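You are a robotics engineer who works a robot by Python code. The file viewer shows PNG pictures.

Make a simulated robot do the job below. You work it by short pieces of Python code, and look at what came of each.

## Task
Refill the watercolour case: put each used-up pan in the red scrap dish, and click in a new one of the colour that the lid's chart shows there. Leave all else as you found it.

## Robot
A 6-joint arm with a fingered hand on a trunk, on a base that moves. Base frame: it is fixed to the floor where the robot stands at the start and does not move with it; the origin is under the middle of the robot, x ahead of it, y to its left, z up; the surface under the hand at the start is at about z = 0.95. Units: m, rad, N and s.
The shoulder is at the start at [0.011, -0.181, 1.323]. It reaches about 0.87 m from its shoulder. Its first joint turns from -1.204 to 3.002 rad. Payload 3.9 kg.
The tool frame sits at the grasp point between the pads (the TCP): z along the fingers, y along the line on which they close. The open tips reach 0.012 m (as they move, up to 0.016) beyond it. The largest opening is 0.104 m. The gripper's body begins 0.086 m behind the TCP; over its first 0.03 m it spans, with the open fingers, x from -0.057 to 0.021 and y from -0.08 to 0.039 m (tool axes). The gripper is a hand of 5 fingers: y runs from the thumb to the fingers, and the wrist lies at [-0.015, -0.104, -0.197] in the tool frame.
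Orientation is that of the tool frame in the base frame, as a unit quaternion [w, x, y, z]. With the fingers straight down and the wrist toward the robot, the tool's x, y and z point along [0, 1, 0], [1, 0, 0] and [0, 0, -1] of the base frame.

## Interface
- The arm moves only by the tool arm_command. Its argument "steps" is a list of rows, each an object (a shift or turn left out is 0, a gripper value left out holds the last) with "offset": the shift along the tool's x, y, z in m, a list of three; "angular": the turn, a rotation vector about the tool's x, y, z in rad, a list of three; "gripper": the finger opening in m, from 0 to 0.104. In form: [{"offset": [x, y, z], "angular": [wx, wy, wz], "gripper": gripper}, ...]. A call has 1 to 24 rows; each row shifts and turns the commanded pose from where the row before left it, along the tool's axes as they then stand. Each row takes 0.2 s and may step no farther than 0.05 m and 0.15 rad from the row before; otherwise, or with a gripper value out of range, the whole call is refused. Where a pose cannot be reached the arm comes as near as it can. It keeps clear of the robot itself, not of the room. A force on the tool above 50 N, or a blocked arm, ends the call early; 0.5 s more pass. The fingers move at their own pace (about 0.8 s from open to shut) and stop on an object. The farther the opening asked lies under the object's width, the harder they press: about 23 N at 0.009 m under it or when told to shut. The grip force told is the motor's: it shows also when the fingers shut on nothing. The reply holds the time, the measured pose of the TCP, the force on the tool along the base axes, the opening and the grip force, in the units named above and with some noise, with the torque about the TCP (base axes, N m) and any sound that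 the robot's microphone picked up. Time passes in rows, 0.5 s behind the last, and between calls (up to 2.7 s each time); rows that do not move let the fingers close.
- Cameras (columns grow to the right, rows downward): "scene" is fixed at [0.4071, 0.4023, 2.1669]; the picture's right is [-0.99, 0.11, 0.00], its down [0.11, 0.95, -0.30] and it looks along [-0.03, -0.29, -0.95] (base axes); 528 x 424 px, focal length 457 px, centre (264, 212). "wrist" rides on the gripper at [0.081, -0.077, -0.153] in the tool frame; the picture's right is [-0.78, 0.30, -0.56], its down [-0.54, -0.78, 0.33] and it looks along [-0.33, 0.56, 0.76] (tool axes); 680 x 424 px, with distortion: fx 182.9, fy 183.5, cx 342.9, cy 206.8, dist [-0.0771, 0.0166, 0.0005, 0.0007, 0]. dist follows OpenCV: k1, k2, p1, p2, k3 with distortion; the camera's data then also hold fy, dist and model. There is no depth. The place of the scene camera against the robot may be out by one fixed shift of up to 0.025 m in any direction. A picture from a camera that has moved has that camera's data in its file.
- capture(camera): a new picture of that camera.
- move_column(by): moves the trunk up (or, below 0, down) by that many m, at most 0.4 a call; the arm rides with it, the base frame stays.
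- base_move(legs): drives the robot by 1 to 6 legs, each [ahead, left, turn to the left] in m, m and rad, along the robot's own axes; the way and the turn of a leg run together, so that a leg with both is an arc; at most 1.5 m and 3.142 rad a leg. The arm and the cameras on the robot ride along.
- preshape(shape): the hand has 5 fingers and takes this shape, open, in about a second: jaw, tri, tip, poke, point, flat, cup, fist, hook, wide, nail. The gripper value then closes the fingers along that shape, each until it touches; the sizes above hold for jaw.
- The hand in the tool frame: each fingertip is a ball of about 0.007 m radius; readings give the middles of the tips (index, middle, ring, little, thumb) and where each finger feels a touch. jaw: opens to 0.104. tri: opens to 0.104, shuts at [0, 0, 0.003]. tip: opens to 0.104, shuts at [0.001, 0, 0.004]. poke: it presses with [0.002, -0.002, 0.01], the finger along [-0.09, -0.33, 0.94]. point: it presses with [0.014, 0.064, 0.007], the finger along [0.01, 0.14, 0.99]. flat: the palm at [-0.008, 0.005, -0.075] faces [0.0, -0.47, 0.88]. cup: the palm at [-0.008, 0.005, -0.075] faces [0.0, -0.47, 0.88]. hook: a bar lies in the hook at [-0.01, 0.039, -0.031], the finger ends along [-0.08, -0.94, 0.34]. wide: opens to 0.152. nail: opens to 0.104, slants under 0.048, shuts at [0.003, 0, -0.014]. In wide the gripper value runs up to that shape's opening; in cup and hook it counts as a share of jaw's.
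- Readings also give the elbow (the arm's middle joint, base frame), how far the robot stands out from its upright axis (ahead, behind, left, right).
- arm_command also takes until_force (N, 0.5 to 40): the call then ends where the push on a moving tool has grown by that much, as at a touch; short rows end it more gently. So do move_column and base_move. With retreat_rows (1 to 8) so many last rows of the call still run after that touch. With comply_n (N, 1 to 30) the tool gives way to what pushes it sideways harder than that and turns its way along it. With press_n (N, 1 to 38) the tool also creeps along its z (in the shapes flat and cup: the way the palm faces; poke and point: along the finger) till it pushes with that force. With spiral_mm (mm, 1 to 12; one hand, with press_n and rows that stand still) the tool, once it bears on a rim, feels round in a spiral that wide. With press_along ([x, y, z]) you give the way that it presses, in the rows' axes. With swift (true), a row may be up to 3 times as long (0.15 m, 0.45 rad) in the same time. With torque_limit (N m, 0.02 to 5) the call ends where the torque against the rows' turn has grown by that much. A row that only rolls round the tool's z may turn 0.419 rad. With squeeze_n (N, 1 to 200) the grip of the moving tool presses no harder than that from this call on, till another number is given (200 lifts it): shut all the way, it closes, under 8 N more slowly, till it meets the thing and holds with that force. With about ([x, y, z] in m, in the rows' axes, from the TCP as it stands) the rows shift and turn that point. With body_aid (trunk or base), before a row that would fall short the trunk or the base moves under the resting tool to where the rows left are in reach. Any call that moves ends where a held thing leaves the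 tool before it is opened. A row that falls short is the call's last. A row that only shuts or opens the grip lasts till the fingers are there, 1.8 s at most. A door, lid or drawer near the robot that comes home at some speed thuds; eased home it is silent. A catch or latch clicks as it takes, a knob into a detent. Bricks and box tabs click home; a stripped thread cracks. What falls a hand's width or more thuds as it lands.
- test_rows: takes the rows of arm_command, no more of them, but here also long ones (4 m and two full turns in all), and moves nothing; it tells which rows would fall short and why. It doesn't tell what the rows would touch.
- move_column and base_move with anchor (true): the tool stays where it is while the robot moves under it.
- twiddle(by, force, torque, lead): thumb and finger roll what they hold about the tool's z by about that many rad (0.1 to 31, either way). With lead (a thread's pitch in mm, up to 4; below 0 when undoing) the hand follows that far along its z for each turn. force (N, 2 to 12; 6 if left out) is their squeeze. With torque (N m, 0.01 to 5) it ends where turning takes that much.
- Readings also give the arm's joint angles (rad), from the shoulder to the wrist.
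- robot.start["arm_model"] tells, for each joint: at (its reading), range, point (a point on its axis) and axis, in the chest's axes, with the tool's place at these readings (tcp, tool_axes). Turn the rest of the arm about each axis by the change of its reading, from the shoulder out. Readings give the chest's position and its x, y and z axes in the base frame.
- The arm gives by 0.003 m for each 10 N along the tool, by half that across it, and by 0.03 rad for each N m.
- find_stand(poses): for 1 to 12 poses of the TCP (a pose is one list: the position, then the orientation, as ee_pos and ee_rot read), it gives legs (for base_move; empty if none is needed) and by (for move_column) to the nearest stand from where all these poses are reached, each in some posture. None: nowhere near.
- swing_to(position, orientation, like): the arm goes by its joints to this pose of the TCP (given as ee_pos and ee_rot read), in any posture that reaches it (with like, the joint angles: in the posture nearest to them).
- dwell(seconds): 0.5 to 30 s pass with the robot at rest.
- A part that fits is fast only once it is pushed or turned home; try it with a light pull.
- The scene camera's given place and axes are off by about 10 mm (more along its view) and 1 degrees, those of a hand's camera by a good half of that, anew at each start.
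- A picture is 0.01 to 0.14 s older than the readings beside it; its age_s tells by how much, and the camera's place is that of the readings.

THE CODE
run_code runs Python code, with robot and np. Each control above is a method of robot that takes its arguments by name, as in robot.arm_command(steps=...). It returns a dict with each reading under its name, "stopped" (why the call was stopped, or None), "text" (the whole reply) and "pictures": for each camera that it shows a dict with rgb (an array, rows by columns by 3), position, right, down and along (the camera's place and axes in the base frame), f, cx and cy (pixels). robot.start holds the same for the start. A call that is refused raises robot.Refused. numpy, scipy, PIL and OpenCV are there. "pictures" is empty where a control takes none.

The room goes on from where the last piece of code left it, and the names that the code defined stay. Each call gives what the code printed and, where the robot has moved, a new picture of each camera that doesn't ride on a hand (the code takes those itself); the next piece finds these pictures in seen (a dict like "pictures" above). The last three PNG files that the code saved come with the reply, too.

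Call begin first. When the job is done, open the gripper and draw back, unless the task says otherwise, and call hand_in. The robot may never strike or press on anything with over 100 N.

Request:
begin()

```text
The code runs in /workdir/runs/start0.
t: 0.0
ee_pos: [0.5347, -0.4687, 1.0657]
ee_rot: [-0.001, 0.707, 0.707, 0.0]
contact_force: [-0.2, -0.7, -0.5]
torque: [-0.01, 0.01, -0.04]
grip_width: 0.1033
finger_force: 0.1
shape: jaw
fingertips: [[0.0062, 0.058, 0.0033], [-0.0109, 0.0585, 0.0039], [-0.0278, 0.0588, 0.0003], [-0.0425, 0.0566, -0.0191], [0.0002, -0.0588, 0.0023]]
joint angles: [-0.759, 2.248, 0.0, 1.684, 1.466, -0.127, 0.787]
elbow: [0.177, -0.4406, 1.4538]
trunk travel left (down, up): [-0.425, 0.032]
robot x, y, heading: [-0.001, -0.0005, 0.004]
stands out: [0.61, 0.284, 0.284, 0.532]
chest position: [-0.0279, -0.0054, 1.3218]
chest axes: [[1.0, 0.0, -0.0045], [0.0, 1.0, 0.0039], [0.0045, -0.0039, 1.0]]
at 0 s; pictures: scene
```

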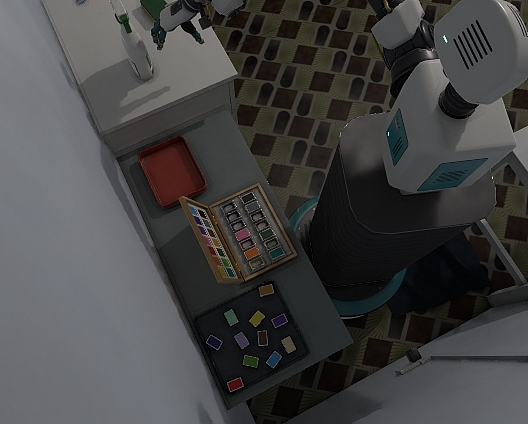

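```python
from PIL import Image
import cv2
s=robot.start
for k,v in s.items():
    if k not in('pictures','text'): print(k,v)
p=s['pictures']['scene']
print({k:v for k,v in p.items() if k!='rgb'})
im=Image.fromarray(p['rgb'])
im.crop((120,120,360,420)).resize((960,1200),Image.LANCZOS).save('a.png')
im.resize((1056,848),Image.LANCZOS).save('b.png')
w=robot.capture(camera='wrist')
print(w.keys())
wp=w['pictures']['wrist']
print({k:v for k,v in wp.items() if k!='rgb'})
Image.fromarray(wp['rgb']).resize((1360,848),Image.LANCZOS).save('c.png')
```

```text
stopped None
t 0.0
ee_pos [0.5347, -0.4687, 1.0657]
ee_rot [-0.001, 0.707, 0.707, 0.0]
contact_force [-0.2, -0.7, -0.5]
torque [-0.01, 0.01, -0.04]
grip_width 0.1033
finger_force 0.1
shape jaw
fingertips [[0.0062, 0.058, 0.0033], [-0.0109, 0.0585, 0.0039], [-0.0278, 0.0588, 0.0003], [-0.0425, 0.0566, -0.0191], [0.0002, -0.0588, 0.0023]]
joint angles [-0.759, 2.248, 0.0, 1.684, 1.466, -0.127, 0.787]
elbow [0.177, -0.4406, 1.4538]
trunk travel left (down, up) [-0.425, 0.032]
robot x, y, heading [-0.001, -0.0005, 0.004]
stands out [0.61, 0.284, 0.284, 0.532]
chest position [-0.0279, -0.0054, 1.3218]
chest axes [[1.0, 0.0, -0.0045], [0.0, 1.0, 0.0039], [0.0045, -0.0039, 1.0]]
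arm_model {'at': [-0.76009, 2.24851, 0.0, 1.68477, 1.46625, -0.12811, 0.78749], 'range': [[-1.15192, 2.96706], [-0.40143, 2.56563], [0.0, 0.0], [0.03491, 2.51327], [-2.86234, 2.86234], [-2.00713, 2.00713], [-3.00197, 3.00197]], 'point': [[0.0387, -0.1065, 0.0015], [0.0387, -0.1762, 0.0018], [0.0815, -0.2534, 0.0472], [0.2032, -0.4335, 0.1327], [0.2836, -0.4483, 0.0726], [0.4568, -0.474, -0.0523], [0.4901, -0.4743, -0.0961]], 'axis': [[0.0, -1.0, 0.0039], [-0.7255, 0.0027, 0.6883], [0.0, 0.0, 0.0], [0.5362, 0.6291, 0.5628], [0.6717, 0.0857, -0.7358], [0.5643, -0.7027, 0.4333], [0.6049, -0.0052, -0.7963]], 'slides': [False, False, False, False, False, False, False], 'tcp': [0.562, -0.4603, -0.2492], 'tool_axes': [[0.0, 1.0, -0.0066], [1.0, 0.0, 0.0038], [0.0038, -0.0066, -1.0]]}
{'position': array([0.4071, 0.4023, 2.1669]), 'right': array([-0.9939,  0.1103,  0.    ]), 'down': array([ 0.1053,  0.9492, -0.2967]), 'along': array([-0.0327, -0.2949, -0.955 ]), 'f': 456.8, 'cx': 264.0, 'cy': 212.0, 'age_s': 0.045}
dict_keys(['stopped', 'text', 'taken', 'pictures'])
{'position': array([ 0.4584, -0.3888,  1.2188]), 'right': array([ 0.297 , -0.7763,  0.556 ]), 'down': array([-0.7768, -0.5351, -0.3322]), 'along': array([ 0.5553, -0.3333, -0.7619]), 'f': 182.9, 'cx': 342.9, 'cy': 206.8, 'fy': 183.5, 'dist': array([-0.0771,  0.0166,  0.0005,  0.0007,  0.    ]), 'model': 'radial', 'age_s': 0.049}
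at 0 s; pictures: a.png, b.png, c.png
```

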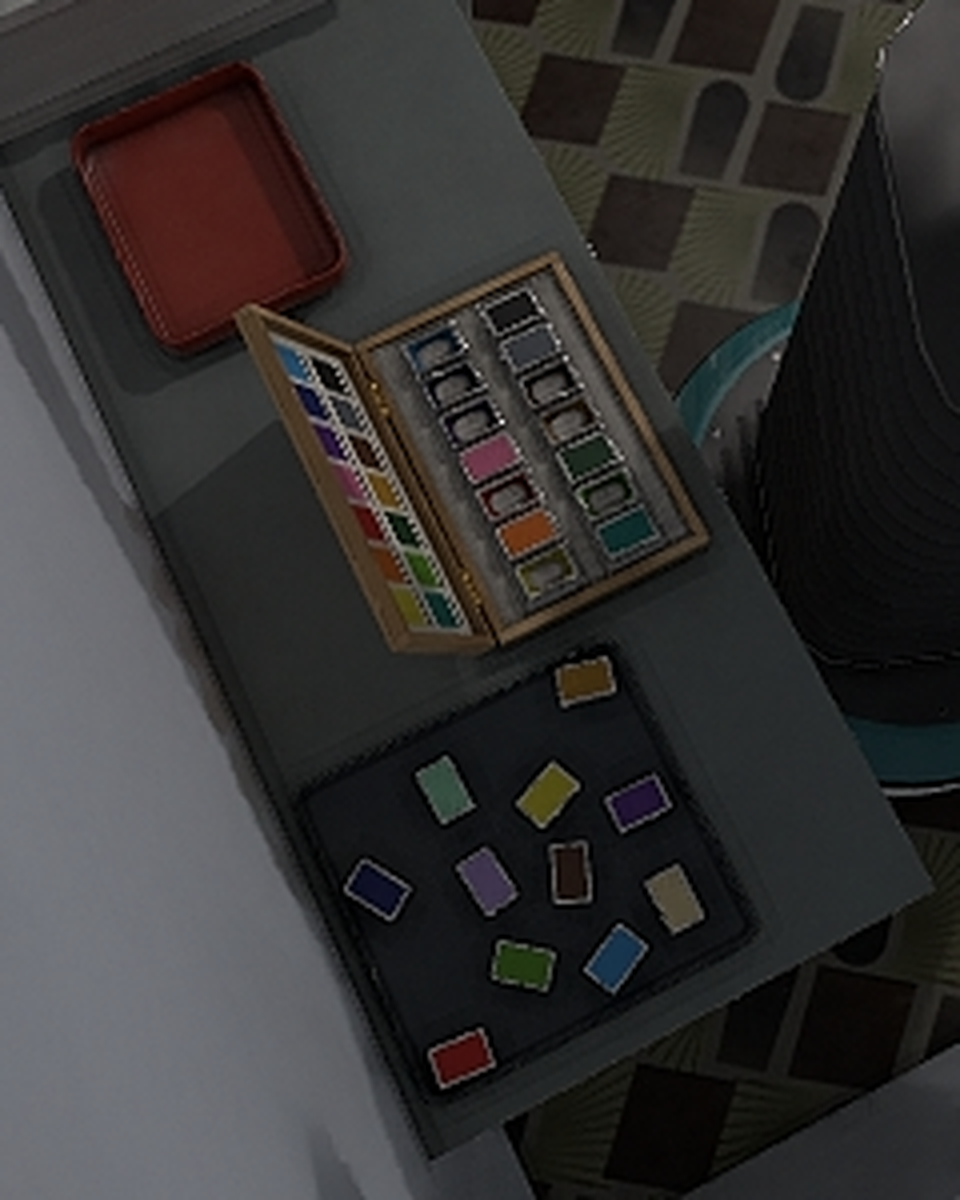

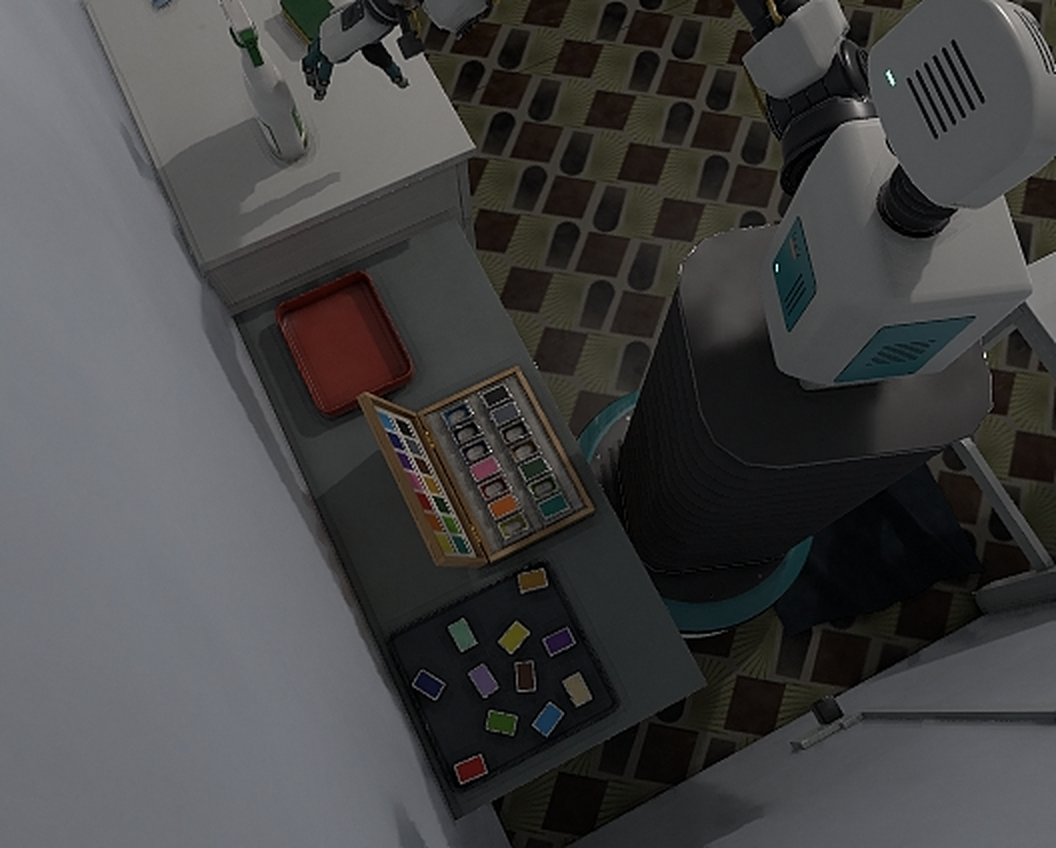

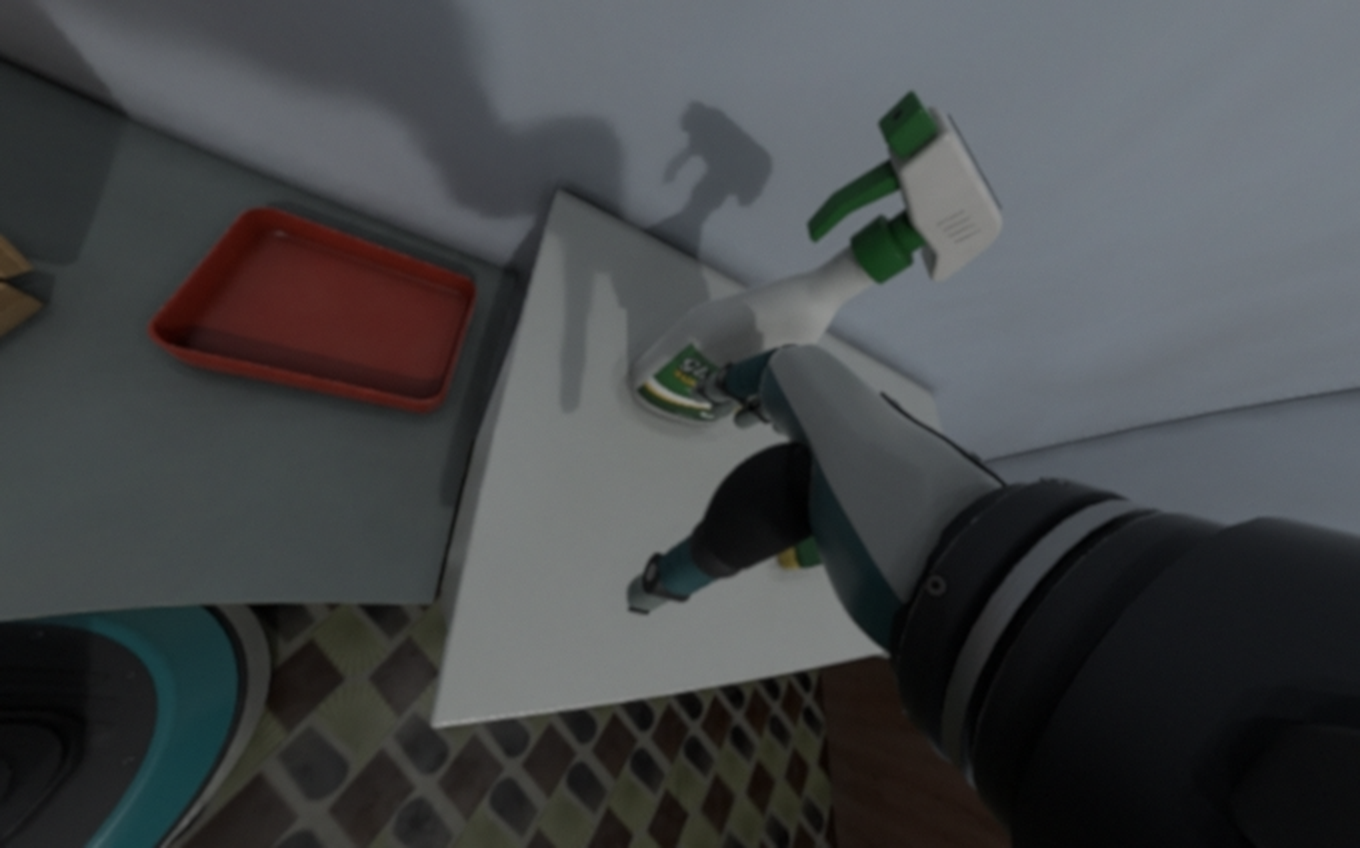

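```python
from scipy.spatial.transform import Rotation as Rot
np.set_printoptions(precision=4,suppress=True,linewidth=160)
def camR(p): return np.array([p['right'],p['down'],p['along']]).T
def camK(p): return np.array([[p['f'],0,p['cx']],[0,p.get('fy',p['f']),p['cy']],[0,0,1.]])
def ray(p,uv):
    d=np.array(p.get('dist',np.zeros(5)),float)
    n=cv2.undistortPointsIter(np.array([[uv]],float),camK(p),d,None,None,(3,100,1e-9))[0,0]
    v=camR(p)@np.array([n[0],n[1],1.]); return np.array(p['position']),v/np.linalg.norm(v)
def onz(p,uv,z):
    o,v=ray(p,uv); return o+v*(z-o[2])/v[2]
def proj(p,X):
    X=np.atleast_2d(X); c=(X-p['position'])@camR(p)
    d=np.array(p.get('dist',np.zeros(5)),float)
    return cv2.projectPoints(c,np.zeros(3),np.zeros(3),camK(p),d)[0][:,0]
def tri(obs):
    A=np.zeros((3,3));b=np.zeros(3)
    rs=[ray(p,uv) for p,uv in obs]
    for o,v in rs:
        M=np.eye(3)-np.outer(v,v);A+=M;b+=M@o
    X=np.linalg.solve(A,b)
    return X,[float(np.linalg.norm(np.cross(X-o,v))) for o,v in rs]
sc=p; w0=wp
for n,a,b in [('counter corner',(474,148),(433,727)),('counter back',(201,267),(560,190)),('dish',(364,271),(437,411)),('dish',(412,372),(149,328)),('dish',(326,417),(252,208)),('dish',(275,310),(478,278))]:
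    print(n,tri([(sc,np.array(a)/2-.25),(w0,np.array(b)/2-.25)]))
ims=[robot.capture(camera='scene')['pictures']['scene']['rgb'].astype(float) for i in range(6)]
avg=np.mean(ims,0)
def save(arr,name,box=None,s=2,gain=1.,gamma=1.):
    a=np.clip(255*(np.clip(arr.astype(float)*gain,0,255)/255)**gamma,0,255).astype(np.uint8)
    im=Image.fromarray(a)
    if box: im=im.crop(box)
    im.resize((int(im.width*s),int(im.height*s)),Image.BICUBIC).save(name)
save(avg,'a.png',(170,175,310,295),8,1.5,0.8)
save(avg,'b.png',(185,275,325,405),8,1.5,0.8)
save(avg,'c.png',None,2,1.3,0.7)
```

```text
counter corner (array([ 0.3944, -0.4303,  0.9489]), [0.0061121363353138876, 0.006112136335313903])
counter back (array([ 0.8246, -0.279 ,  0.9283]), [0.0013866972933625314, 0.0013866972933627838])
dish (array([ 0.5936, -0.3103,  0.8018]), [0.00752180620512542, 0.007521806205125377])
dish (array([ 0.5311, -0.1197,  0.8192]), [0.002427531124566938, 0.0024275311245668205])
dish (array([ 0.6702, -0.0636,  0.8067]), [0.0035984582464229638, 0.0035984582464228675])
dish (array([ 0.744 , -0.2508,  0.8162]), [0.00157621872741744, 0.001576218727417601])
at 0 s; pictures: a.png, b.png, c.png
```

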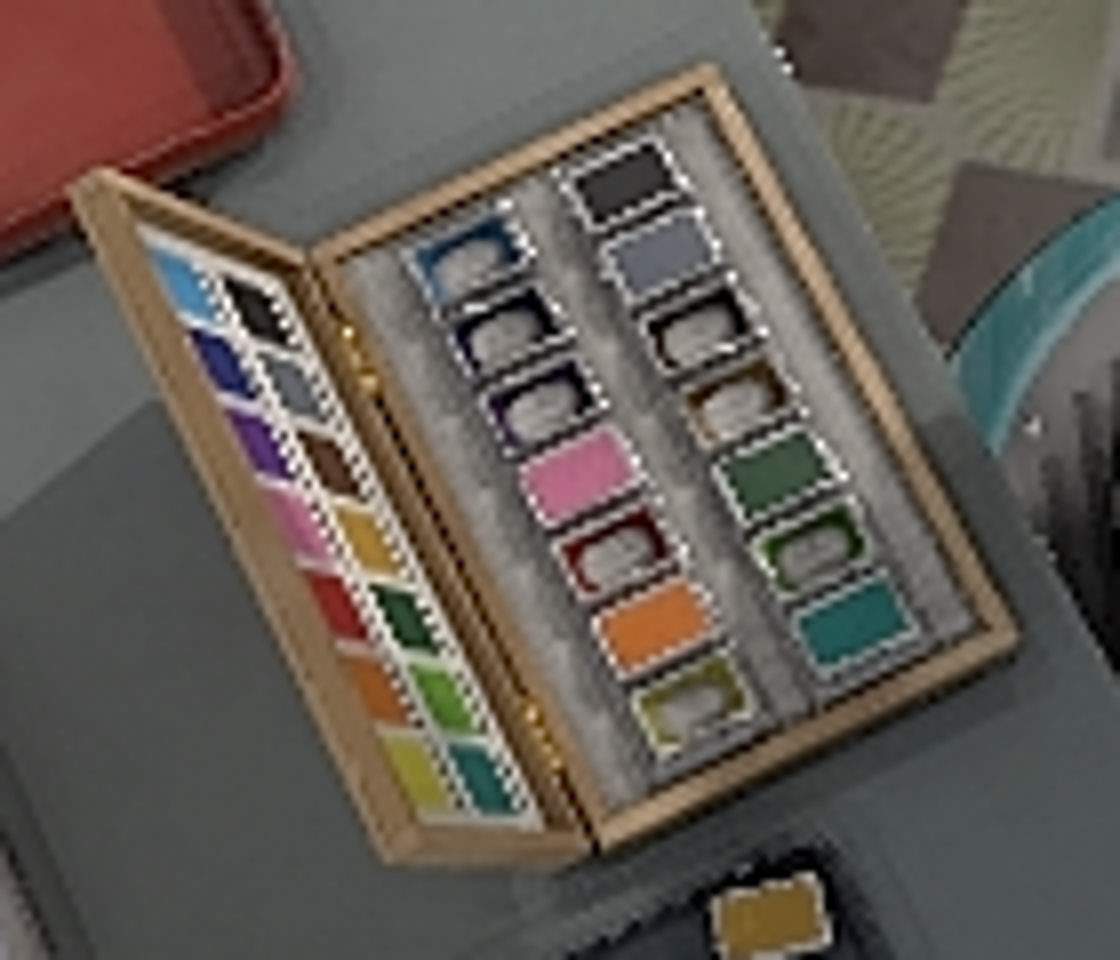

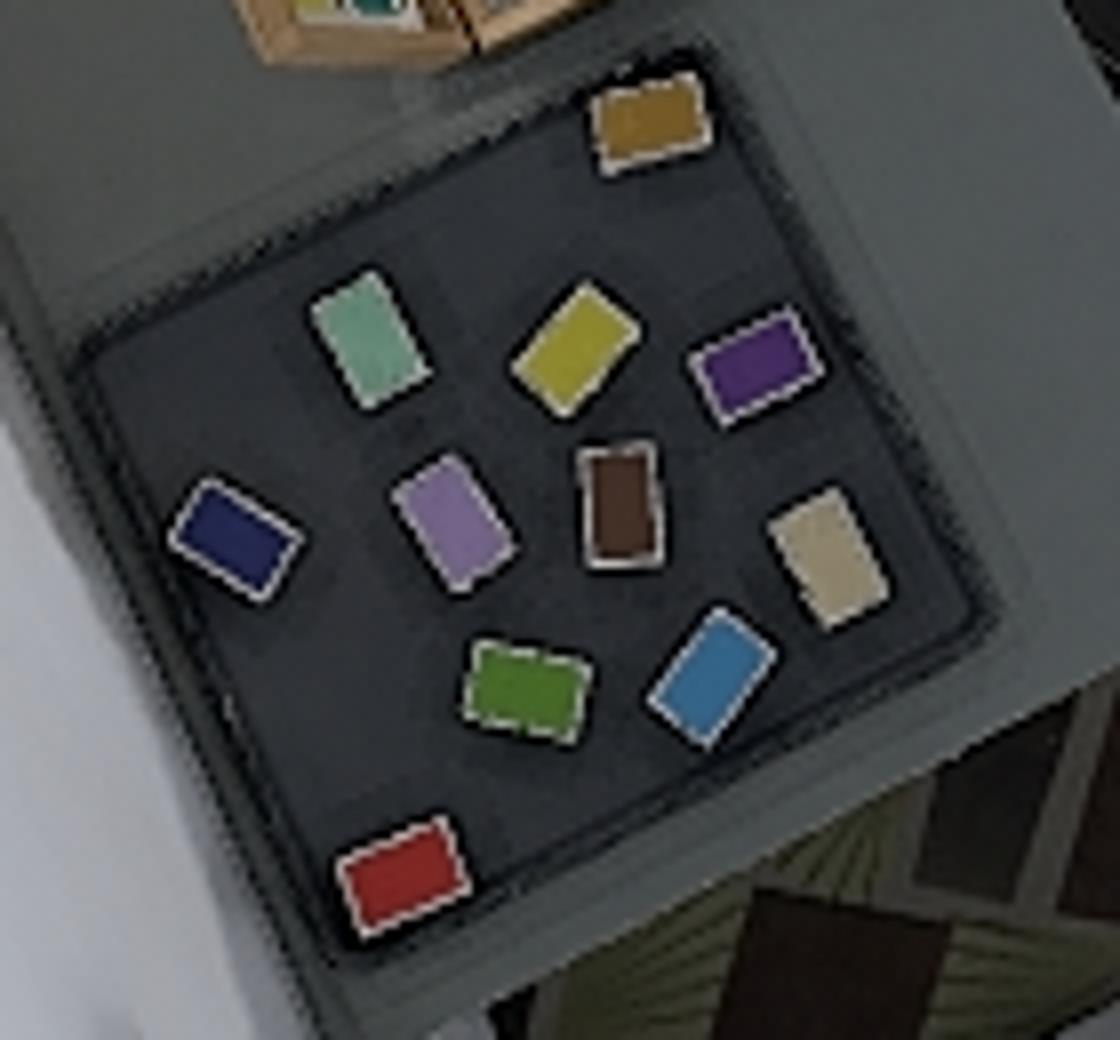

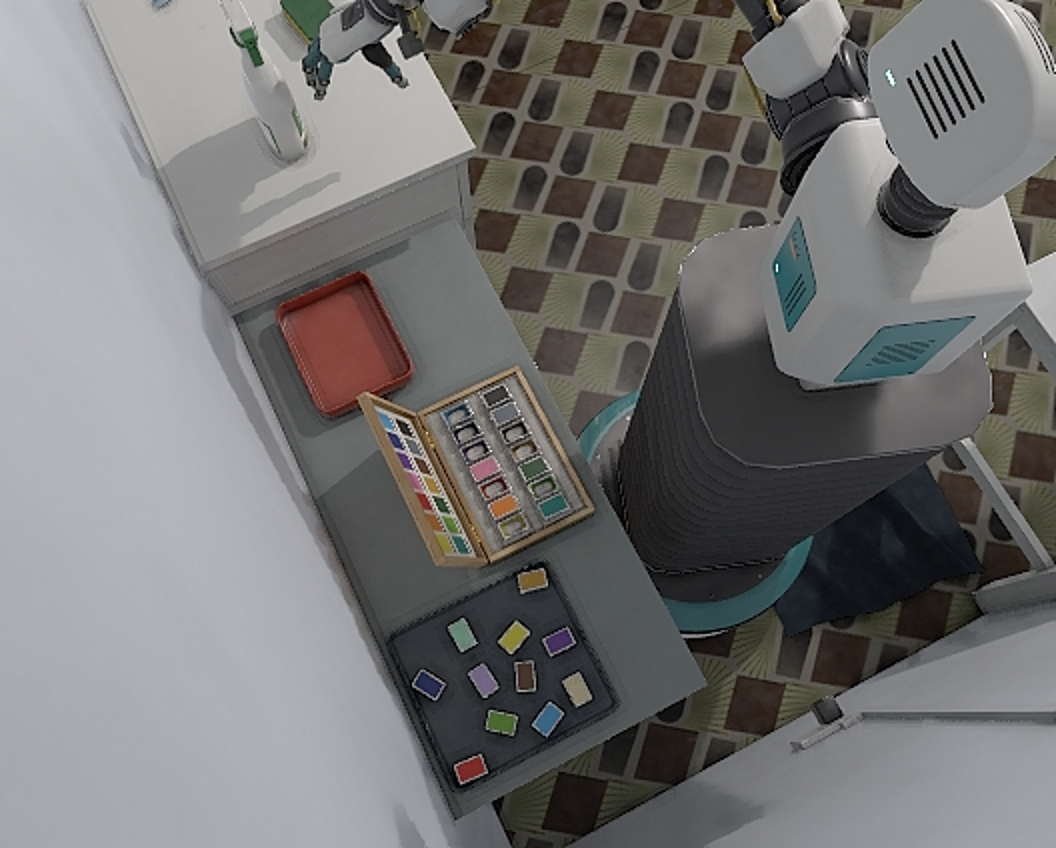

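```python
def A(px): return np.array([170,175])+np.array(px)/8-0.5+1/16
def B(px): return np.array([185,275])+np.array(px)/8-0.5+1/16
def C(px): return np.array(px)/2-.25
print('case corners');
for q in [(712,62),(1022,645),(595,852),(305,255)]: print(onz(sc,A(q),0.80))
print('pans')
for q in [(470,258),(506,332),(543,407),(580,478),(617,553),(655,628),(692,708),(625,187),(662,258),(700,330),(738,403),(776,476),(815,550),(855,625)]: print(onz(sc,A(q),0.80))
print('lid top')
for z in (0.9,0.95,0.98):
  print(z,[onz(sc,A(q),z) for q in [(72,185),(390,862)]])
print('table')
for q in [(707,682),(457,820),(233,315),(460,225)]: print(onz(sc,C(q),0.775))
print('new')
newpx=dict(ochre=(651,123),mint=(371,340),yellow=(576,350),violet=(757,366),dblue=(236,540),lav=(455,524),brown=(621,506),beige=(829,558),green=(527,691),lblue=(712,678),red=(403,877))
for k,q in newpx.items(): print(k,onz(sc,B(q),0.795))
print('tray',[onz(sc,B(q),0.785) for q in [(70,360),(700,35),(1005,625),(340,980)]])
print('door floor',[onz(sc,C(q),0.) for q in [(560,848),(985,615),(980,575),(790,635),(920,465)]])
```

```text
case corners
[ 0.3666 -0.1205  0.8   ]
[0.2747 0.1282 0.8   ]
[0.4438 0.1887 0.8   ]
[ 0.5343 -0.0575  0.8   ]
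pans
[ 0.4699 -0.0491  0.8   ]
[ 0.4586 -0.0173  0.8   ]
[0.4471 0.0145 0.8   ]
[0.4355 0.0444 0.8   ]
[0.4243 0.0755 0.8   ]
[0.4128 0.1063 0.8   ]
[0.402  0.1385 0.8   ]
[ 0.4065 -0.0718  0.8   ]
[ 0.3949 -0.0408  0.8   ]
[ 0.3832 -0.0098  0.8   ]
[0.3717 0.0213 0.8   ]
[0.3603 0.052  0.8   ]
[0.3487 0.0827 0.8   ]
[0.3369 0.1135 0.8   ]
lid top
0.9 [array([ 0.6079, -0.0602,  0.9   ]), array([0.5121, 0.2   , 0.9   ])]
0.95 [array([ 0.6  , -0.042,  0.95 ]), array([0.5079, 0.2079, 0.95  ])]
0.98 [array([ 0.5952, -0.031 ,  0.98  ]), array([0.5054, 0.2127, 0.98  ])]
table
[0.1428 0.3945 0.775 ]
[0.5236 0.5403 0.775 ]
[ 0.8252 -0.2704  0.775 ]
[ 0.4365 -0.3958  0.775 ]
new
ochre [0.3812 0.2216 0.795 ]
mint [0.4922 0.2889 0.795 ]
yellow [0.4178 0.3008 0.795 ]
violet [0.3525 0.3138 0.795 ]
dblue [0.5469 0.3539 0.795 ]
lav [0.4678 0.3571 0.795 ]
brown [0.4074 0.3574 0.795 ]
beige [0.3348 0.3837 0.795 ]
green [0.4477 0.417  0.795 ]
lblue [0.3816 0.4199 0.795 ]
red [0.4974 0.4742 0.795 ]
tray [array([0.6038, 0.283 , 0.785 ]), array([0.3589, 0.1894, 0.785 ]), array([0.274 , 0.4136, 0.785 ]), array([0.5232, 0.5061, 0.785 ])]
door floor [array([0.3711, 0.6976, 0.    ]), array([-0.6741,  0.3131,  0.    ]), array([-0.6863,  0.2209,  0.    ]), array([-0.2131,  0.3078,  0.    ]), array([-0.6089, -0.0578,  0.    ])]
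at 0 s; pictures: none, as the robot has not moved
```

```python
from scipy.optimize import least_squares
AM=robot.start['arm_model']
q0=np.array(AM['at']);PT=np.array(AM['point']);AX=np.array(AM['axis']);RG=np.array(AM['range'])
TA=np.array(AM['tool_axes']).T
def fk(q):
    R=np.eye(3);t=np.zeros(3);pts=[]
    for i in range(7):
        pts.append(R@PT[i]+t)
        if i==2: continue
        Ri=Rot.from_rotvec(AX[i]/np.linalg.norm(AX[i])*(q[i]-q0[i])).as_matrix()
        t=t+R@(PT[i]-Ri@PT[i]);R=R@Ri
    return R@np.array(AM['tcp'])+t,R@TA,np.array(pts)
def q2R(q): return Rot.from_quat([q[1],q[2],q[3],q[0]]).as_matrix()
def R2q(R):
    q=Rot.from_matrix(R).as_quat(); return [float(q[3]),float(q[0]),float(q[1]),float(q[2])]
def Rdown(yaw,tilt=0.,roll=0.):
    # yaw: heading of tool y ; tilt about tool x ; roll about tool y
    y=np.array([np.cos(yaw),np.sin(yaw),0]);z=np.array([0,0,-1.]);x=np.cross(y,z)
    return np.array([x,y,z]).T@Rot.from_rotvec([tilt,0,0]).as_matrix()@Rot.from_rotvec([0,roll,0]).as_matrix()
IDX=[0,1,3,4,5,6]
def ik(P,R,cp,cR,qi):
    Pc=cR.T@(P-cp);Rc=cR.T@R
    def f(x):
        q=np.zeros(7);q[IDX]=x;a,b,_=fk(q)
        return np.r_[a-Pc,0.3*Rot.from_matrix(b@Rc.T).as_rotvec()]
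    x0=np.clip(np.array(qi)[IDX],RG[IDX,0]+1e-3,RG[IDX,1]-1e-3)
    r=least_squares(f,x0,bounds=(RG[IDX,0],RG[IDX,1]),max_nfev=60)
    q=np.zeros(7);q[IDX]=r.x
    return q,np.linalg.norm(r.fun),fk(q)[2]@cR.T+cp
ST=robot.start
def chest(s=None):
    s=s or ST
    return np.array(s['chest position']),np.array(s['chest axes']).T
cp,cR=chest()
a,b,pts=fk(q0);print(cR@a+cp,pts@cR.T+cp)
YAW=np.radians(20.3)
T=dict(case_b0=([0.47,-0.049,0.8],YAW),case_b6=([0.402,0.1385,0.8],YAW),case_f2=([0.383,-0.01,0.8],YAW),case_f5=([0.349,0.083,0.8],YAW),dish=([0.63,-0.18,0.82],YAW),ochre=([0.381,0.22,0.79],YAW),red=([0.497,0.474,0.79],YAW),dblue=([0.547,0.354,0.79],YAW))
for dz in (0,-0.1,-0.2,-0.3):
  print(dz)
  for k,(P,y) in T.items():
    q,e,pts=ik(np.array(P),Rdown(y),cp+[0,0,dz],cR,q0)
    print(' ',k,q.round(2),round(e,3),pts[3].round(2))
print(robot.find_stand(poses=[list(P)+R2q(Rdown(y)) for P,y in T.values()]))
```

```text
[ 0.533  -0.4647  1.0683] [[ 0.0108 -0.1119  1.3227]
 [ 0.0108 -0.1816  1.3227]
 [ 0.0538 -0.259   1.3676]
 [ 0.1759 -0.4394  1.4519]
 [ 0.256  -0.454   1.3914]
 [ 0.4287 -0.4792  1.2656]
 [ 0.4618 -0.4793  1.2216]]
0
  case_b0 [-1.15  2.57  0.    2.14  2.17  0.7  -0.08] 0.247 [ 0.28 -0.36  1.41]
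  case_b6 [-1.15  2.57  0.    2.39  2.16  0.87 -0.2 ] 0.369 [ 0.28 -0.36  1.41]
  case_f2 [-1.15  2.57  0.    2.33  2.31  0.81 -0.28] 0.251 [ 0.28 -0.36  1.41]
  case_f5 [-1.15  2.57  0.    2.45  2.28  0.88 -0.31] 0.314 [ 0.28 -0.36  1.41]
  dish [-1.15  2.57  0.    1.7   1.64  0.45  0.58] 0.218 [ 0.28 -0.36  1.41]
  ochre [-1.15  2.57  0.    2.46  2.13  0.91 -0.22] 0.434 [ 0.28 -0.36  1.41]
  red [-1.15  2.57  0.    2.35 -0.87 -0.93  2.96] 0.632 [ 0.28 -0.36  1.41]
  dblue [-1.15  2.57  0.    2.23 -0.86 -0.88  3.  ] 0.546 [ 0.28 -0.36  1.41]
-0.1
  case_b0 [-1.07  2.57  0.    2.2   2.18  0.71 -0.07] 0.211 [ 0.27 -0.36  1.33]
  case_b6 [-1.15  2.57  0.    2.35 -0.72 -0.89  2.8 ] 0.278 [ 0.28 -0.36  1.31]
  case_f2 [-1.1   2.57  0.    2.42  2.34  0.89 -0.32] 0.215 [ 0.27 -0.36  1.32]
  case_f5 [-1.15  2.57  0.    2.51  2.27  0.99 -0.35] 0.28 [ 0.28 -0.36  1.31]
  dish [-1.15  2.57  0.    1.57  1.29  0.46  0.97] 0.17 [ 0.28 -0.36  1.31]
  ochre [-1.15  2.57  0.    2.42 -0.74 -0.92  2.8 ] 0.345 [ 0.28 -0.36  1.31]
  red [-1.04  2.57  0.    2.43 -0.84 -0.92  2.95] 0.604 [ 0.27 -0.36  1.34]
  dblue [-1.03  2.57  0.    2.31 -0.83 -0.86  2.99] 0.516 [ 0.26 -0.36  1.34]
-0.2
  case_b0 [-0.89  2.57  0.    2.19 -0.55 -0.54  2.8 ] 0.124 [ 0.25 -0.36  1.27]
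  case_b6 [-0.91  2.57  0.    2.48 -0.61 -0.79  2.78] 0.254 [ 0.25 -0.36  1.27]
  case_f2 [-0.93  2.57  0.    2.41 -0.48 -0.73  2.67] 0.121 [ 0.25 -0.36  1.26]
  case_f5 [-0.96  2.57  0.    2.51 -0.56 -0.84  2.7 ] 0.19 [ 0.26 -0.36  1.26]
  dish [-0.92  2.57  0.    1.65  0.85  0.3   1.45] 0.136 [ 0.25 -0.36  1.27]
  ochre [-0.96  2.57  0.    2.51 -0.69 -0.85  2.81] 0.321 [ 0.26 -0.36  1.26]
  red [-0.86  2.57  0.    2.51 -0.8  -0.86  2.98] 0.583 [ 0.24 -0.36  1.28]
  dblue [-0.85  2.57  0.    2.4  -0.78 -0.79  3.  ] 0.494 [ 0.24 -0.36  1.28]
-0.3
  case_b0 [-0.61  2.57  0.    2.28 -0.36 -0.36  2.69] 0.109 [ 0.19 -0.36  1.23]
  case_b6 [-0.62  2.57  0.    2.51 -0.56 -0.58  2.86] 0.241 [ 0.2  -0.36  1.23]
  case_f2 [-0.6   2.57  0.    2.51 -0.29 -0.52  2.61] 0.107 [ 0.19 -0.36  1.23]
  case_f5 [-0.63  2.57  0.    2.51 -0.53 -0.53  2.83] 0.181 [ 0.2  -0.36  1.23]
  dish [-0.71  2.57  0.    1.74  0.52  0.21  1.81] 0.107 [ 0.22 -0.36  1.21]
  ochre [-0.69  2.57  0.    2.51 -0.7  -0.64  2.96] 0.309 [ 0.21 -0.36  1.22]
  red [-0.7   2.57  0.    2.51 -0.8  -0.79  3.  ] 0.571 [ 0.21 -0.36  1.21]
  dblue [-0.64  2.57  0.    2.48 -0.71 -0.72  3.  ] 0.48 [ 0.2  -0.36  1.23]
{'stopped': None, 'text': 'legs: None\nby: None', 'legs': None, 'by': None, 'pictures': {}}
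at 0 s; pictures: scene
```

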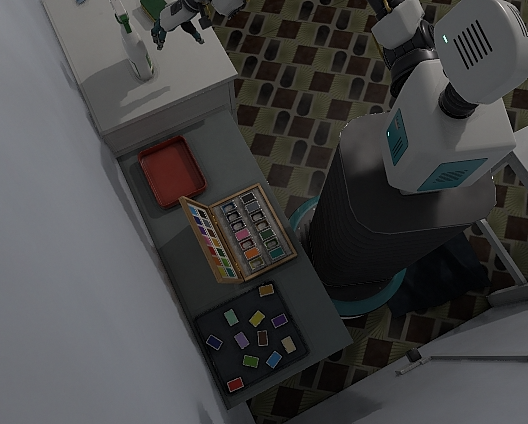

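```python
AXn=AX/np.maximum(np.linalg.norm(AX,axis=1,keepdims=True),1e-9)
def fkv(Q):
    n=len(Q);R=np.tile(np.eye(3),(n,1,1));t=np.zeros((n,3));pts=np.zeros((n,7,3));axs=np.zeros((n,7,3))
    for i in range(7):
        pts[:,i]=R@PT[i]+t;axs[:,i]=R@AXn[i]
        if i==2: continue
        k=AXn[i];K=np.array([[0,-k[2],k[1]],[k[2],0,-k[0]],[-k[1],k[0],0]]);a=(Q[:,i]-q0[i])[:,None,None]
        Ri=np.eye(3)+np.sin(a)*K+(1-np.cos(a))*(K@K)
        t=t+np.einsum('nij,nj->ni',R,PT[i]-Ri@PT[i]);R=R@Ri
    return R@np.array(AM['tcp'])+t,R@TAo,pts,axs
u_,s_,vt_=np.linalg.svd(TA);TAo=u_@vt_
def ikv(P,R,Q,it=40):
    Q=Q.copy()
    for k in range(it):
        a,b,pts,axs=fkv(Q)
        e=np.c_[P-a,0.3*Rot.from_matrix(R@b.transpose(0,2,1)).as_rotvec()]
        J=np.concatenate([np.cross(axs,a[:,None]-pts),0.3*axs],2).transpose(0,2,1)
        lam=0.0002+0.05*np.sum(e*e,1)
        for rep in range(2):
            dq=np.einsum('nji,nj->ni',J,np.linalg.solve(J@J.transpose(0,2,1)+lam[:,None,None]*np.eye(6),e[...,None])[...,0])
            blk=((Q>=RG[:,1]-1e-6)&(dq>0))|((Q<=RG[:,0]+1e-6)&(dq<0))
            if rep==0: J=J*(~blk)[:,None,:]
        m=np.abs(dq).max(1,keepdims=True);dq*=np.minimum(1,0.5/np.maximum(m,1e-9))
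        Q=np.clip(Q+dq,RG[:,0],RG[:,1])
    a,b,pts,axs=fkv(Q)
    e=np.c_[P-a,0.3*Rot.from_matrix(R@b.transpose(0,2,1)).as_rotvec()]
    return Q,np.linalg.norm(e,axis=1),pts
rng=np.random.default_rng(0)
import time
def ikall(P,R,ns=12):
    n=len(P)
    Q=rng.uniform(RG[:,0],RG[:,1],(n,ns,7));Q[:,0]=q0
    Q,e,pts=ikv(np.repeat(P,ns,0),np.repeat(R,ns,0),Q.reshape(-1,7))
    return Q.reshape(n,ns,7),e.reshape(n,ns),pts.reshape(n,ns,7,3)
def marg(Q): return np.minimum(Q-RG[:,0],RG[:,1]-Q)[...,IDX].min(-1)
xs=np.arange(0.8,-0.21,-0.1);ys=np.arange(0.2,-0.91,-0.1)
t0=time.time()
for dz in (-0.5,-0.35,-0.2):
  out=[[] for _ in xs]
  for yw in (45,0,-45,-90):
    G=np.array([[x,y,dz] for x in xs for y in ys])
    Q,e,pts=ikall(G,np.tile(Rdown(np.radians(yw)),(len(G),1,1)),8)
    m=np.where(e<1e-3,marg(Q),-1).max(1).reshape(len(xs),len(ys))
    for i in range(len(xs)): out[i].append(''.join('.' if v<0 else str(min(9,int(v*10))) for v in m[i]))
  print('dz',dz,'yaw 45,0,-45,-90 ; y from .2 to -.9')
  for i,x in enumerate(xs): print('%5.1f'%x,'  '.join(out[i]))
print(time.time()-t0)
for k,(P,y) in T.items(): print(k,robot.find_stand(poses=[list(P)+R2q(Rdown(y))])['text'].replace('\n',' '))
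```

```text
dz -0.5 yaw 45,0,-45,-90 ; y from .2 to -.9
  0.8 ............  ............  ............  ............
  0.7 ............  ...13.......  ............  ............
  0.6 .01354......  .0.13143....  ...02455....  ....1.1.....
  0.5 ..126774....  ....36895...  ...114.88...  .....3564...
  0.4 ..035698....  ....05689...  ...0047898..  ....03.576..
  0.3 ...436578...  ....23335...  ....145447..  ....223479..
  0.2 ..1331..6...  ....11...4..  ....131...6.  .....243238.
  0.1 ..00....1...  .........3..  ..........3.  ....021...4.
  0.0 ............  .........3..  ............  ..........1.
 -0.1 ........0...  ............  ............  ............
 -0.2 ............  ........0...  .........0..  ............
dz -0.35 yaw 45,0,-45,-90 ; y from .2 to -.9
  0.8 ............  ............  ............  ............
  0.7 ..134.......  ..01316.....  ..00245.....  ............
  0.6 ..03446.....  ...03567....  ....1.577...  ...01235....
  0.5 ..035405....  ....24686...  ...0034278..  ....011244..
  0.4 ..0335896...  ....12...9..  .....33..54.  .....0.235..
  0.3 ....0.......  ............  .....0....1.  ......0...6.
  0.2 .........3..  ............  ............  .....0......
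  0.1 ............  ............  ............  ...........1
  0.0 ............  ............  ............  ...........0
 -0.1 ............  ............  ............  ............
 -0.2 ............  ............  .........0..  ............
dz -0.2 yaw 45,0,-45,-90 ; y from .2 to -.9
  0.8 ............  ............  ............  ............
  0.7 ..1234......  .0.1345.....  ..002453....  ............
  0.6 ..00.033....  ....1234....  ....01235...  .....0023...
  0.5 ...022432...  ....03475...  ....0.2566..  .......024..
  0.4 ....0...5...  ....0....7..  ..........7.  ......14676.
  0.3 .........1..  ............  ............  ......1.....
  0.2 ............  ..........0.  ............  ...........0
  0.1 ............  ..........0.  ............  ............
  0.0 ............  ............  ............  ............
 -0.1 ............  ............  ............  ...........1
 -0.2 ....0.......  .........0..  .........0..  ............
1.9232556819915771
case_b0 legs: [[-0.075, 0.075, 0.0]] by: -0.1
case_b6 legs: [[-0.15, 0.075, 0.0], [0.0, 0.0, 0.524]] by: 0.0
case_f2 legs: [[-0.075, 0.075, 0.0]] by: 0.0
case_f5 legs: [[-0.15, 0.15, 0.0], [0.0, 0.0, 0.262]] by: 0.0
dish legs: [] by: -0.2
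ochre legs: [[0.0, 0.0, 1.047]] by: 0.0
red legs: [[0.0, 0.0, 1.047]] by: -0.3
dblue legs: [[-0.075, 0.15, 0.0], [0.0, 0.0, 0.524]] by: -0.2
at 0 s; pictures: scene
```

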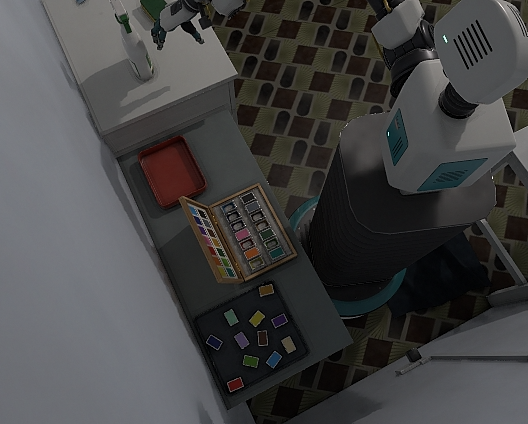

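```python
cor=dict(ochre=[(590,97),(695,70),(713,140),(607,177)],yellow=[(510,367),(587,280),(642,330),(563,420)],violet=[(686,355),(792,305),(827,372),(725,427)],
 dblue=[(211,476),(306,537),(262,604),(167,541)],brown=[(576,447),(588,572),(665,567),(655,440)],green=[(477,637),(594,660),(577,746),(461,720)],lblue=[(645,702),(720,604),(778,650),(705,749)],red=[(334,862),(446,814),(473,893),(362,940)])
NEW={}
for k,c in cor.items():
    X=np.array([onz(sc,B(q),0.795) for q in c]);d=(X[1]-X[0]+X[2]-X[3])/2;w_=(X[3]-X[0]+X[2]-X[1])/2
    a=np.degrees(np.arctan2(d[1],d[0]));a=(a+70)%180-70
    NEW[k]=(X.mean(0),a);print(k,X.mean(0),a.round(1),np.linalg.norm(d).round(4),np.linalg.norm(w_).round(4))
def sig(Q):
    a,b,pts,axs=fkv(Q)
    J=np.concatenate([np.cross(axs,a[:,None]-pts),0.3*axs],2).transpose(0,2,1)[:,:,IDX]
    return np.linalg.svd(J,compute_uv=False)[:,-1],np.linalg.det(J)
print(sig(q0[None]))
xs=np.arange(0.7,-0.01,-0.1);ys=np.arange(0.1,-0.81,-0.1)
for dz in (-0.52,-0.44,-0.36):
  out={1:[[] for _ in xs],-1:[[] for _ in xs]}
  for yw in (30,0,-30,-60,-90):
    G=np.array([[x,y,dz] for x in xs for y in ys])
    Q,e,pts=ikall(G,np.tile(Rdown(np.radians(yw)),(len(G),1,1)),30)
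    s_,d_=sig(Q.reshape(-1,7));s_=s_.reshape(e.shape);d_=d_.reshape(e.shape)
    for b in (1,-1):
      ok=(e<1e-3)&(np.sign(d_)==b)&(pts[:,:,3,2]>-0.25)
      m=np.where(ok,np.minimum(marg(Q)*20,s_*100),-1).max(1).reshape(len(xs),len(ys))
      for i in range(len(xs)): out[b][i].append(''.join('.' if v<0 else str(min(9,int(v))) for v in m[i]))
  for b in (1,-1):
    print('dz',dz,'branch',b,'yaw 30,0,-30,-60,-90 ; y from .1 to -.8')
    for i,x in enumerate(xs): print('%5.1f'%x,'  '.join(out[b][i]))
```

```text
ochre [0.3811 0.2208 0.795 ] 10.4 0.0412 0.0286
yellow [0.4179 0.3004 0.795 ] 41.8 0.0426 0.0271
violet [0.3523 0.3133 0.795 ] 19.8 0.0426 0.0282
dblue [0.5467 0.3537 0.795 ] -37.9 0.0411 0.0275
brown [0.4074 0.3575 0.795 ] 88.9 0.0442 0.0283
green [0.4476 0.4169 0.795 ] -17.6 0.0425 0.0292
lblue [0.3815 0.4193 0.795 ] 45.2 0.0428 0.0263
red [0.4971 0.4742 0.795 ] 15.6 0.042 0.0278
(array([0.0148]), array([0.0001]))
dz -0.52 branch 1 yaw 30,0,-30,-60,-90 ; y from .1 to -.8
  0.7 ..........  ..........  ..........  ..........  ..........
  0.6 ....60....  0....5....  ..........  .0........  ...23.....
  0.5 .....82...  ......6...  ......23..  ..........  .......0..
  0.4 .....870..  .....065..  .....16...  .......33.  ..........
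  0.3 ....5564..  ....32350.  ......2.4.  ......054.  .......24.
  0.2 .1431.04..  .......01.  ..00....2.  ........10  ......1562
  0.1 ..1....2..  ........2.  ..........  ...11....2  ...20....3
  0.0 .......0..  ..........  ..........  .........0  .........0
dz -0.52 branch -1 yaw 30,0,-30,-60,-90 ; y from .1 to -.8
  0.7 ..........  ..........  ..........  ..........  ..........
  0.6 .....0....  ..........  ......3...  .01..6....  ....1.....
  0.5 ......4...  ..........  .......5..  .......6..  .......0..
  0.4 .....970..  ......75..  .......72.  ........5.  ........2.
  0.3 ....8544..  .....6330.  .....9643.  ......986.  .......97.
  0.2 ...43004..  ...53..03.  ...052..0.  .....63132  ......7563
  0.1 ..........  ........0.  ...0....1.  ....1....1  ....430..3
  0.0 ..........  ..........  ..........  .........2  .........2
dz -0.44 branch 1 yaw 30,0,-30,-60,-90 ; y from .1 to -.8
  0.7 .031......  ....3.....  ..3.......  ..........  ..........
  0.6 ....95....  .....54...  ..........  ..........  ..35521...
  0.5 .....96...  .....074..  .....24...  .......10.  ..........
  0.4 ....8764..  ....41551.  .....4525.  ......366.  .......11.
  0.3 ....0..2..  ...01...3.  .....0..0.  .....1...0  ......5453
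  0.2 ..11......  ..........  .........0  .........2  .....2...3
  0.1 ........0.  ..........  .........1  ..........  ..........
  0.0 ..........  ..........  ..........  ..........  ..........
dz -0.44 branch -1 yaw 30,0,-30,-60,-90 ; y from .1 to -.8
  0.7 .243......  .0375.....  ..255.....  ..........  ..........
  0.6 .....7....  ......6...  ......8...  ..0...7...  ..03660...
  0.5 .....97...  ......95..  .......8..  .......80.  .......6..
  0.4 .....654..  .....6451.  ......655.  .......76.  .......96.
  0.3 ....2..2..  ....3...3.  .....2..0.  ........03  ......5343
  0.2 ........1.  ..........  ....1....2  .....2...0  .....4...2
  0.1 ........1.  ..........  ..........  ..........  ....2.....
  0.0 ..........  ..........  ..........  ..........  ..........
dz -0.36 branch 1 yaw 30,0,-30,-60,-90 ; y from .1 to -.8
  0.7 ..263.....  ....23....  ..........  ..3520....  ..........
  0.6 ...7980...  .....27...  .....011..  ..2.......  ..11220...
  0.5 ....8970..  ....2.46..  ....04603.  .....1203.  ......0...
  0.4 ...23..4..  ...15...3.  ....24..2.  .....44250  ......441.
  0.3 ...3....0.  ..........  ....0....1  .....0...0  .....0...3
  0.2 ..........  ..........  ..........  ..........  ..........
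  0.1 ..........  ..........  ..........  ..........  ..........
  0.0 ..........  ..........  ..........  ..........  ..........
dz -0.36 branch -1 yaw 30,0,-30,-60,-90 ; y from .1 to -.8
  0.7 .1574.....  .03784....  ..1586....  ...452....  ..........
  0.6 ....983...  .....98...  ......94..  ...3.994..  ...3576...
  0.5 .....872..  .....876..  ......874.  ......185.  .......82.
  0.4 ....4..3..  ........3.  .....3..2.  ......5042  ......366.
  0.3 ........1.  ..........  .........1  .....0....  .....2...2
  0.2 ..........  ..........  ..........  ..........  ..........
  0.1 ..........  ..........  ..........  ..........  ..........
  0.0 ..........  ..........  ..........  ..........  ..........
at 0 s; pictures: none, as the robot has not moved
```

```python
def upd(r):
    global ST
    if 'ee_pos' in r: ST=r
    return r
def grip(g,n=1,**k):
    return upd(robot.arm_command(steps=[dict(gripper=float(g))]*n,**k))
def cap():
    return robot.capture(camera='wrist')['pictures']['wrist']
ims=[]
for sh in ('tri','nail','tip'):
    r=upd(robot.preshape(shape=sh))
    for g in (0.056,0.04):
        r=grip(g,2);print(sh,g,r['grip_width'],r['fingertips'])
    ims.append(cap()['rgb'][120:360,240:520])
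    if sh=='tri':print(r['text'])
save(np.hstack(ims),'a.png',None,2,1.4,0.8)
```

```text
tri 0.056 0.0554 [[0.008, 0.035, 0.0031], [-0.0092, 0.0343, 0.0042], [-0.0254, -0.0072, -0.0547], [-0.037, -0.0092, -0.0623], [-0.0001, -0.0352, 0.0034]]
tri 0.04 0.0407 [[0.009, 0.0271, 0.0029], [-0.0085, 0.0271, 0.0035], [-0.0254, -0.0072, -0.0547], [-0.0358, -0.0077, -0.0615], [-0.0002, -0.0282, 0.0027]]
t: 4.2
ee_pos: [0.5348, -0.4688, 1.0658]
ee_rot: [-0.002, 0.707, 0.707, -0.001]
contact_force: [-0.2, 0.5, -0.2]
mean force: [-0.01, -0.06, -0.07]
torque: [-0.02, 0.02, -0.01]
grip_width: 0.0407
finger_force: 0.0
shape: tri
fingertips: [[0.009, 0.0271, 0.0029], [-0.0085, 0.0271, 0.0035], [-0.0254, -0.0072, -0.0547], [-0.0358, -0.0077, -0.0615], [-0.0002, -0.0282, 0.0027]]
joint angles: [-0.761, 2.253, 0.0, 1.682, 1.494, -0.127, 0.766]
elbow: [0.1794, -0.4396, 1.4506]
joints allow a turn about the tool's z of: [0.0, 0.0]
trunk travel left (down, up): [-0.425, 0.032]
robot x, y, heading: [-0.001, -0.0005, 0.004]
stands out: [0.598, 0.284, 0.284, 0.532]
chest position: [-0.0279, -0.0054, 1.3218]
chest axes: [[1.0, 0.0, -0.0045], [0.0, 1.0, 0.0039], [0.0045, -0.0039, 1.0]]
nail 0.056 0.0557 [[-0.0005, 0.0352, -0.0087], [-0.0084, -0.004, -0.0473], [-0.0254, -0.0072, -0.0547], [-0.0368, -0.0081, -0.0605], [0.0001, -0.0351, -0.0096]]
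nail 0.04 0.041 [[0.0024, 0.027, -0.0136], [-0.0084, -0.004, -0.0473], [-0.0254, -0.0072, -0.0547], [-0.0364, -0.0073, -0.0619], [0.0018, -0.0279, -0.0149]]
tip 0.056 0.0556 [[0.0007, 0.0354, 0.0039], [-0.0084, -0.004, -0.0473], [-0.0254, -0.0072, -0.0547], [-0.0363, -0.0077, -0.0607], [-0.0002, -0.036, 0.0025]]
tip 0.04 0.0407 [[0.0, 0.0257, 0.0035], [-0.0084, -0.004, -0.0473], [-0.0254, -0.0072, -0.0547], [-0.0371, -0.0077, -0.0605], [0.0007, -0.0279, 0.0028]]
at 12 s; pictures: scene, a.png
```

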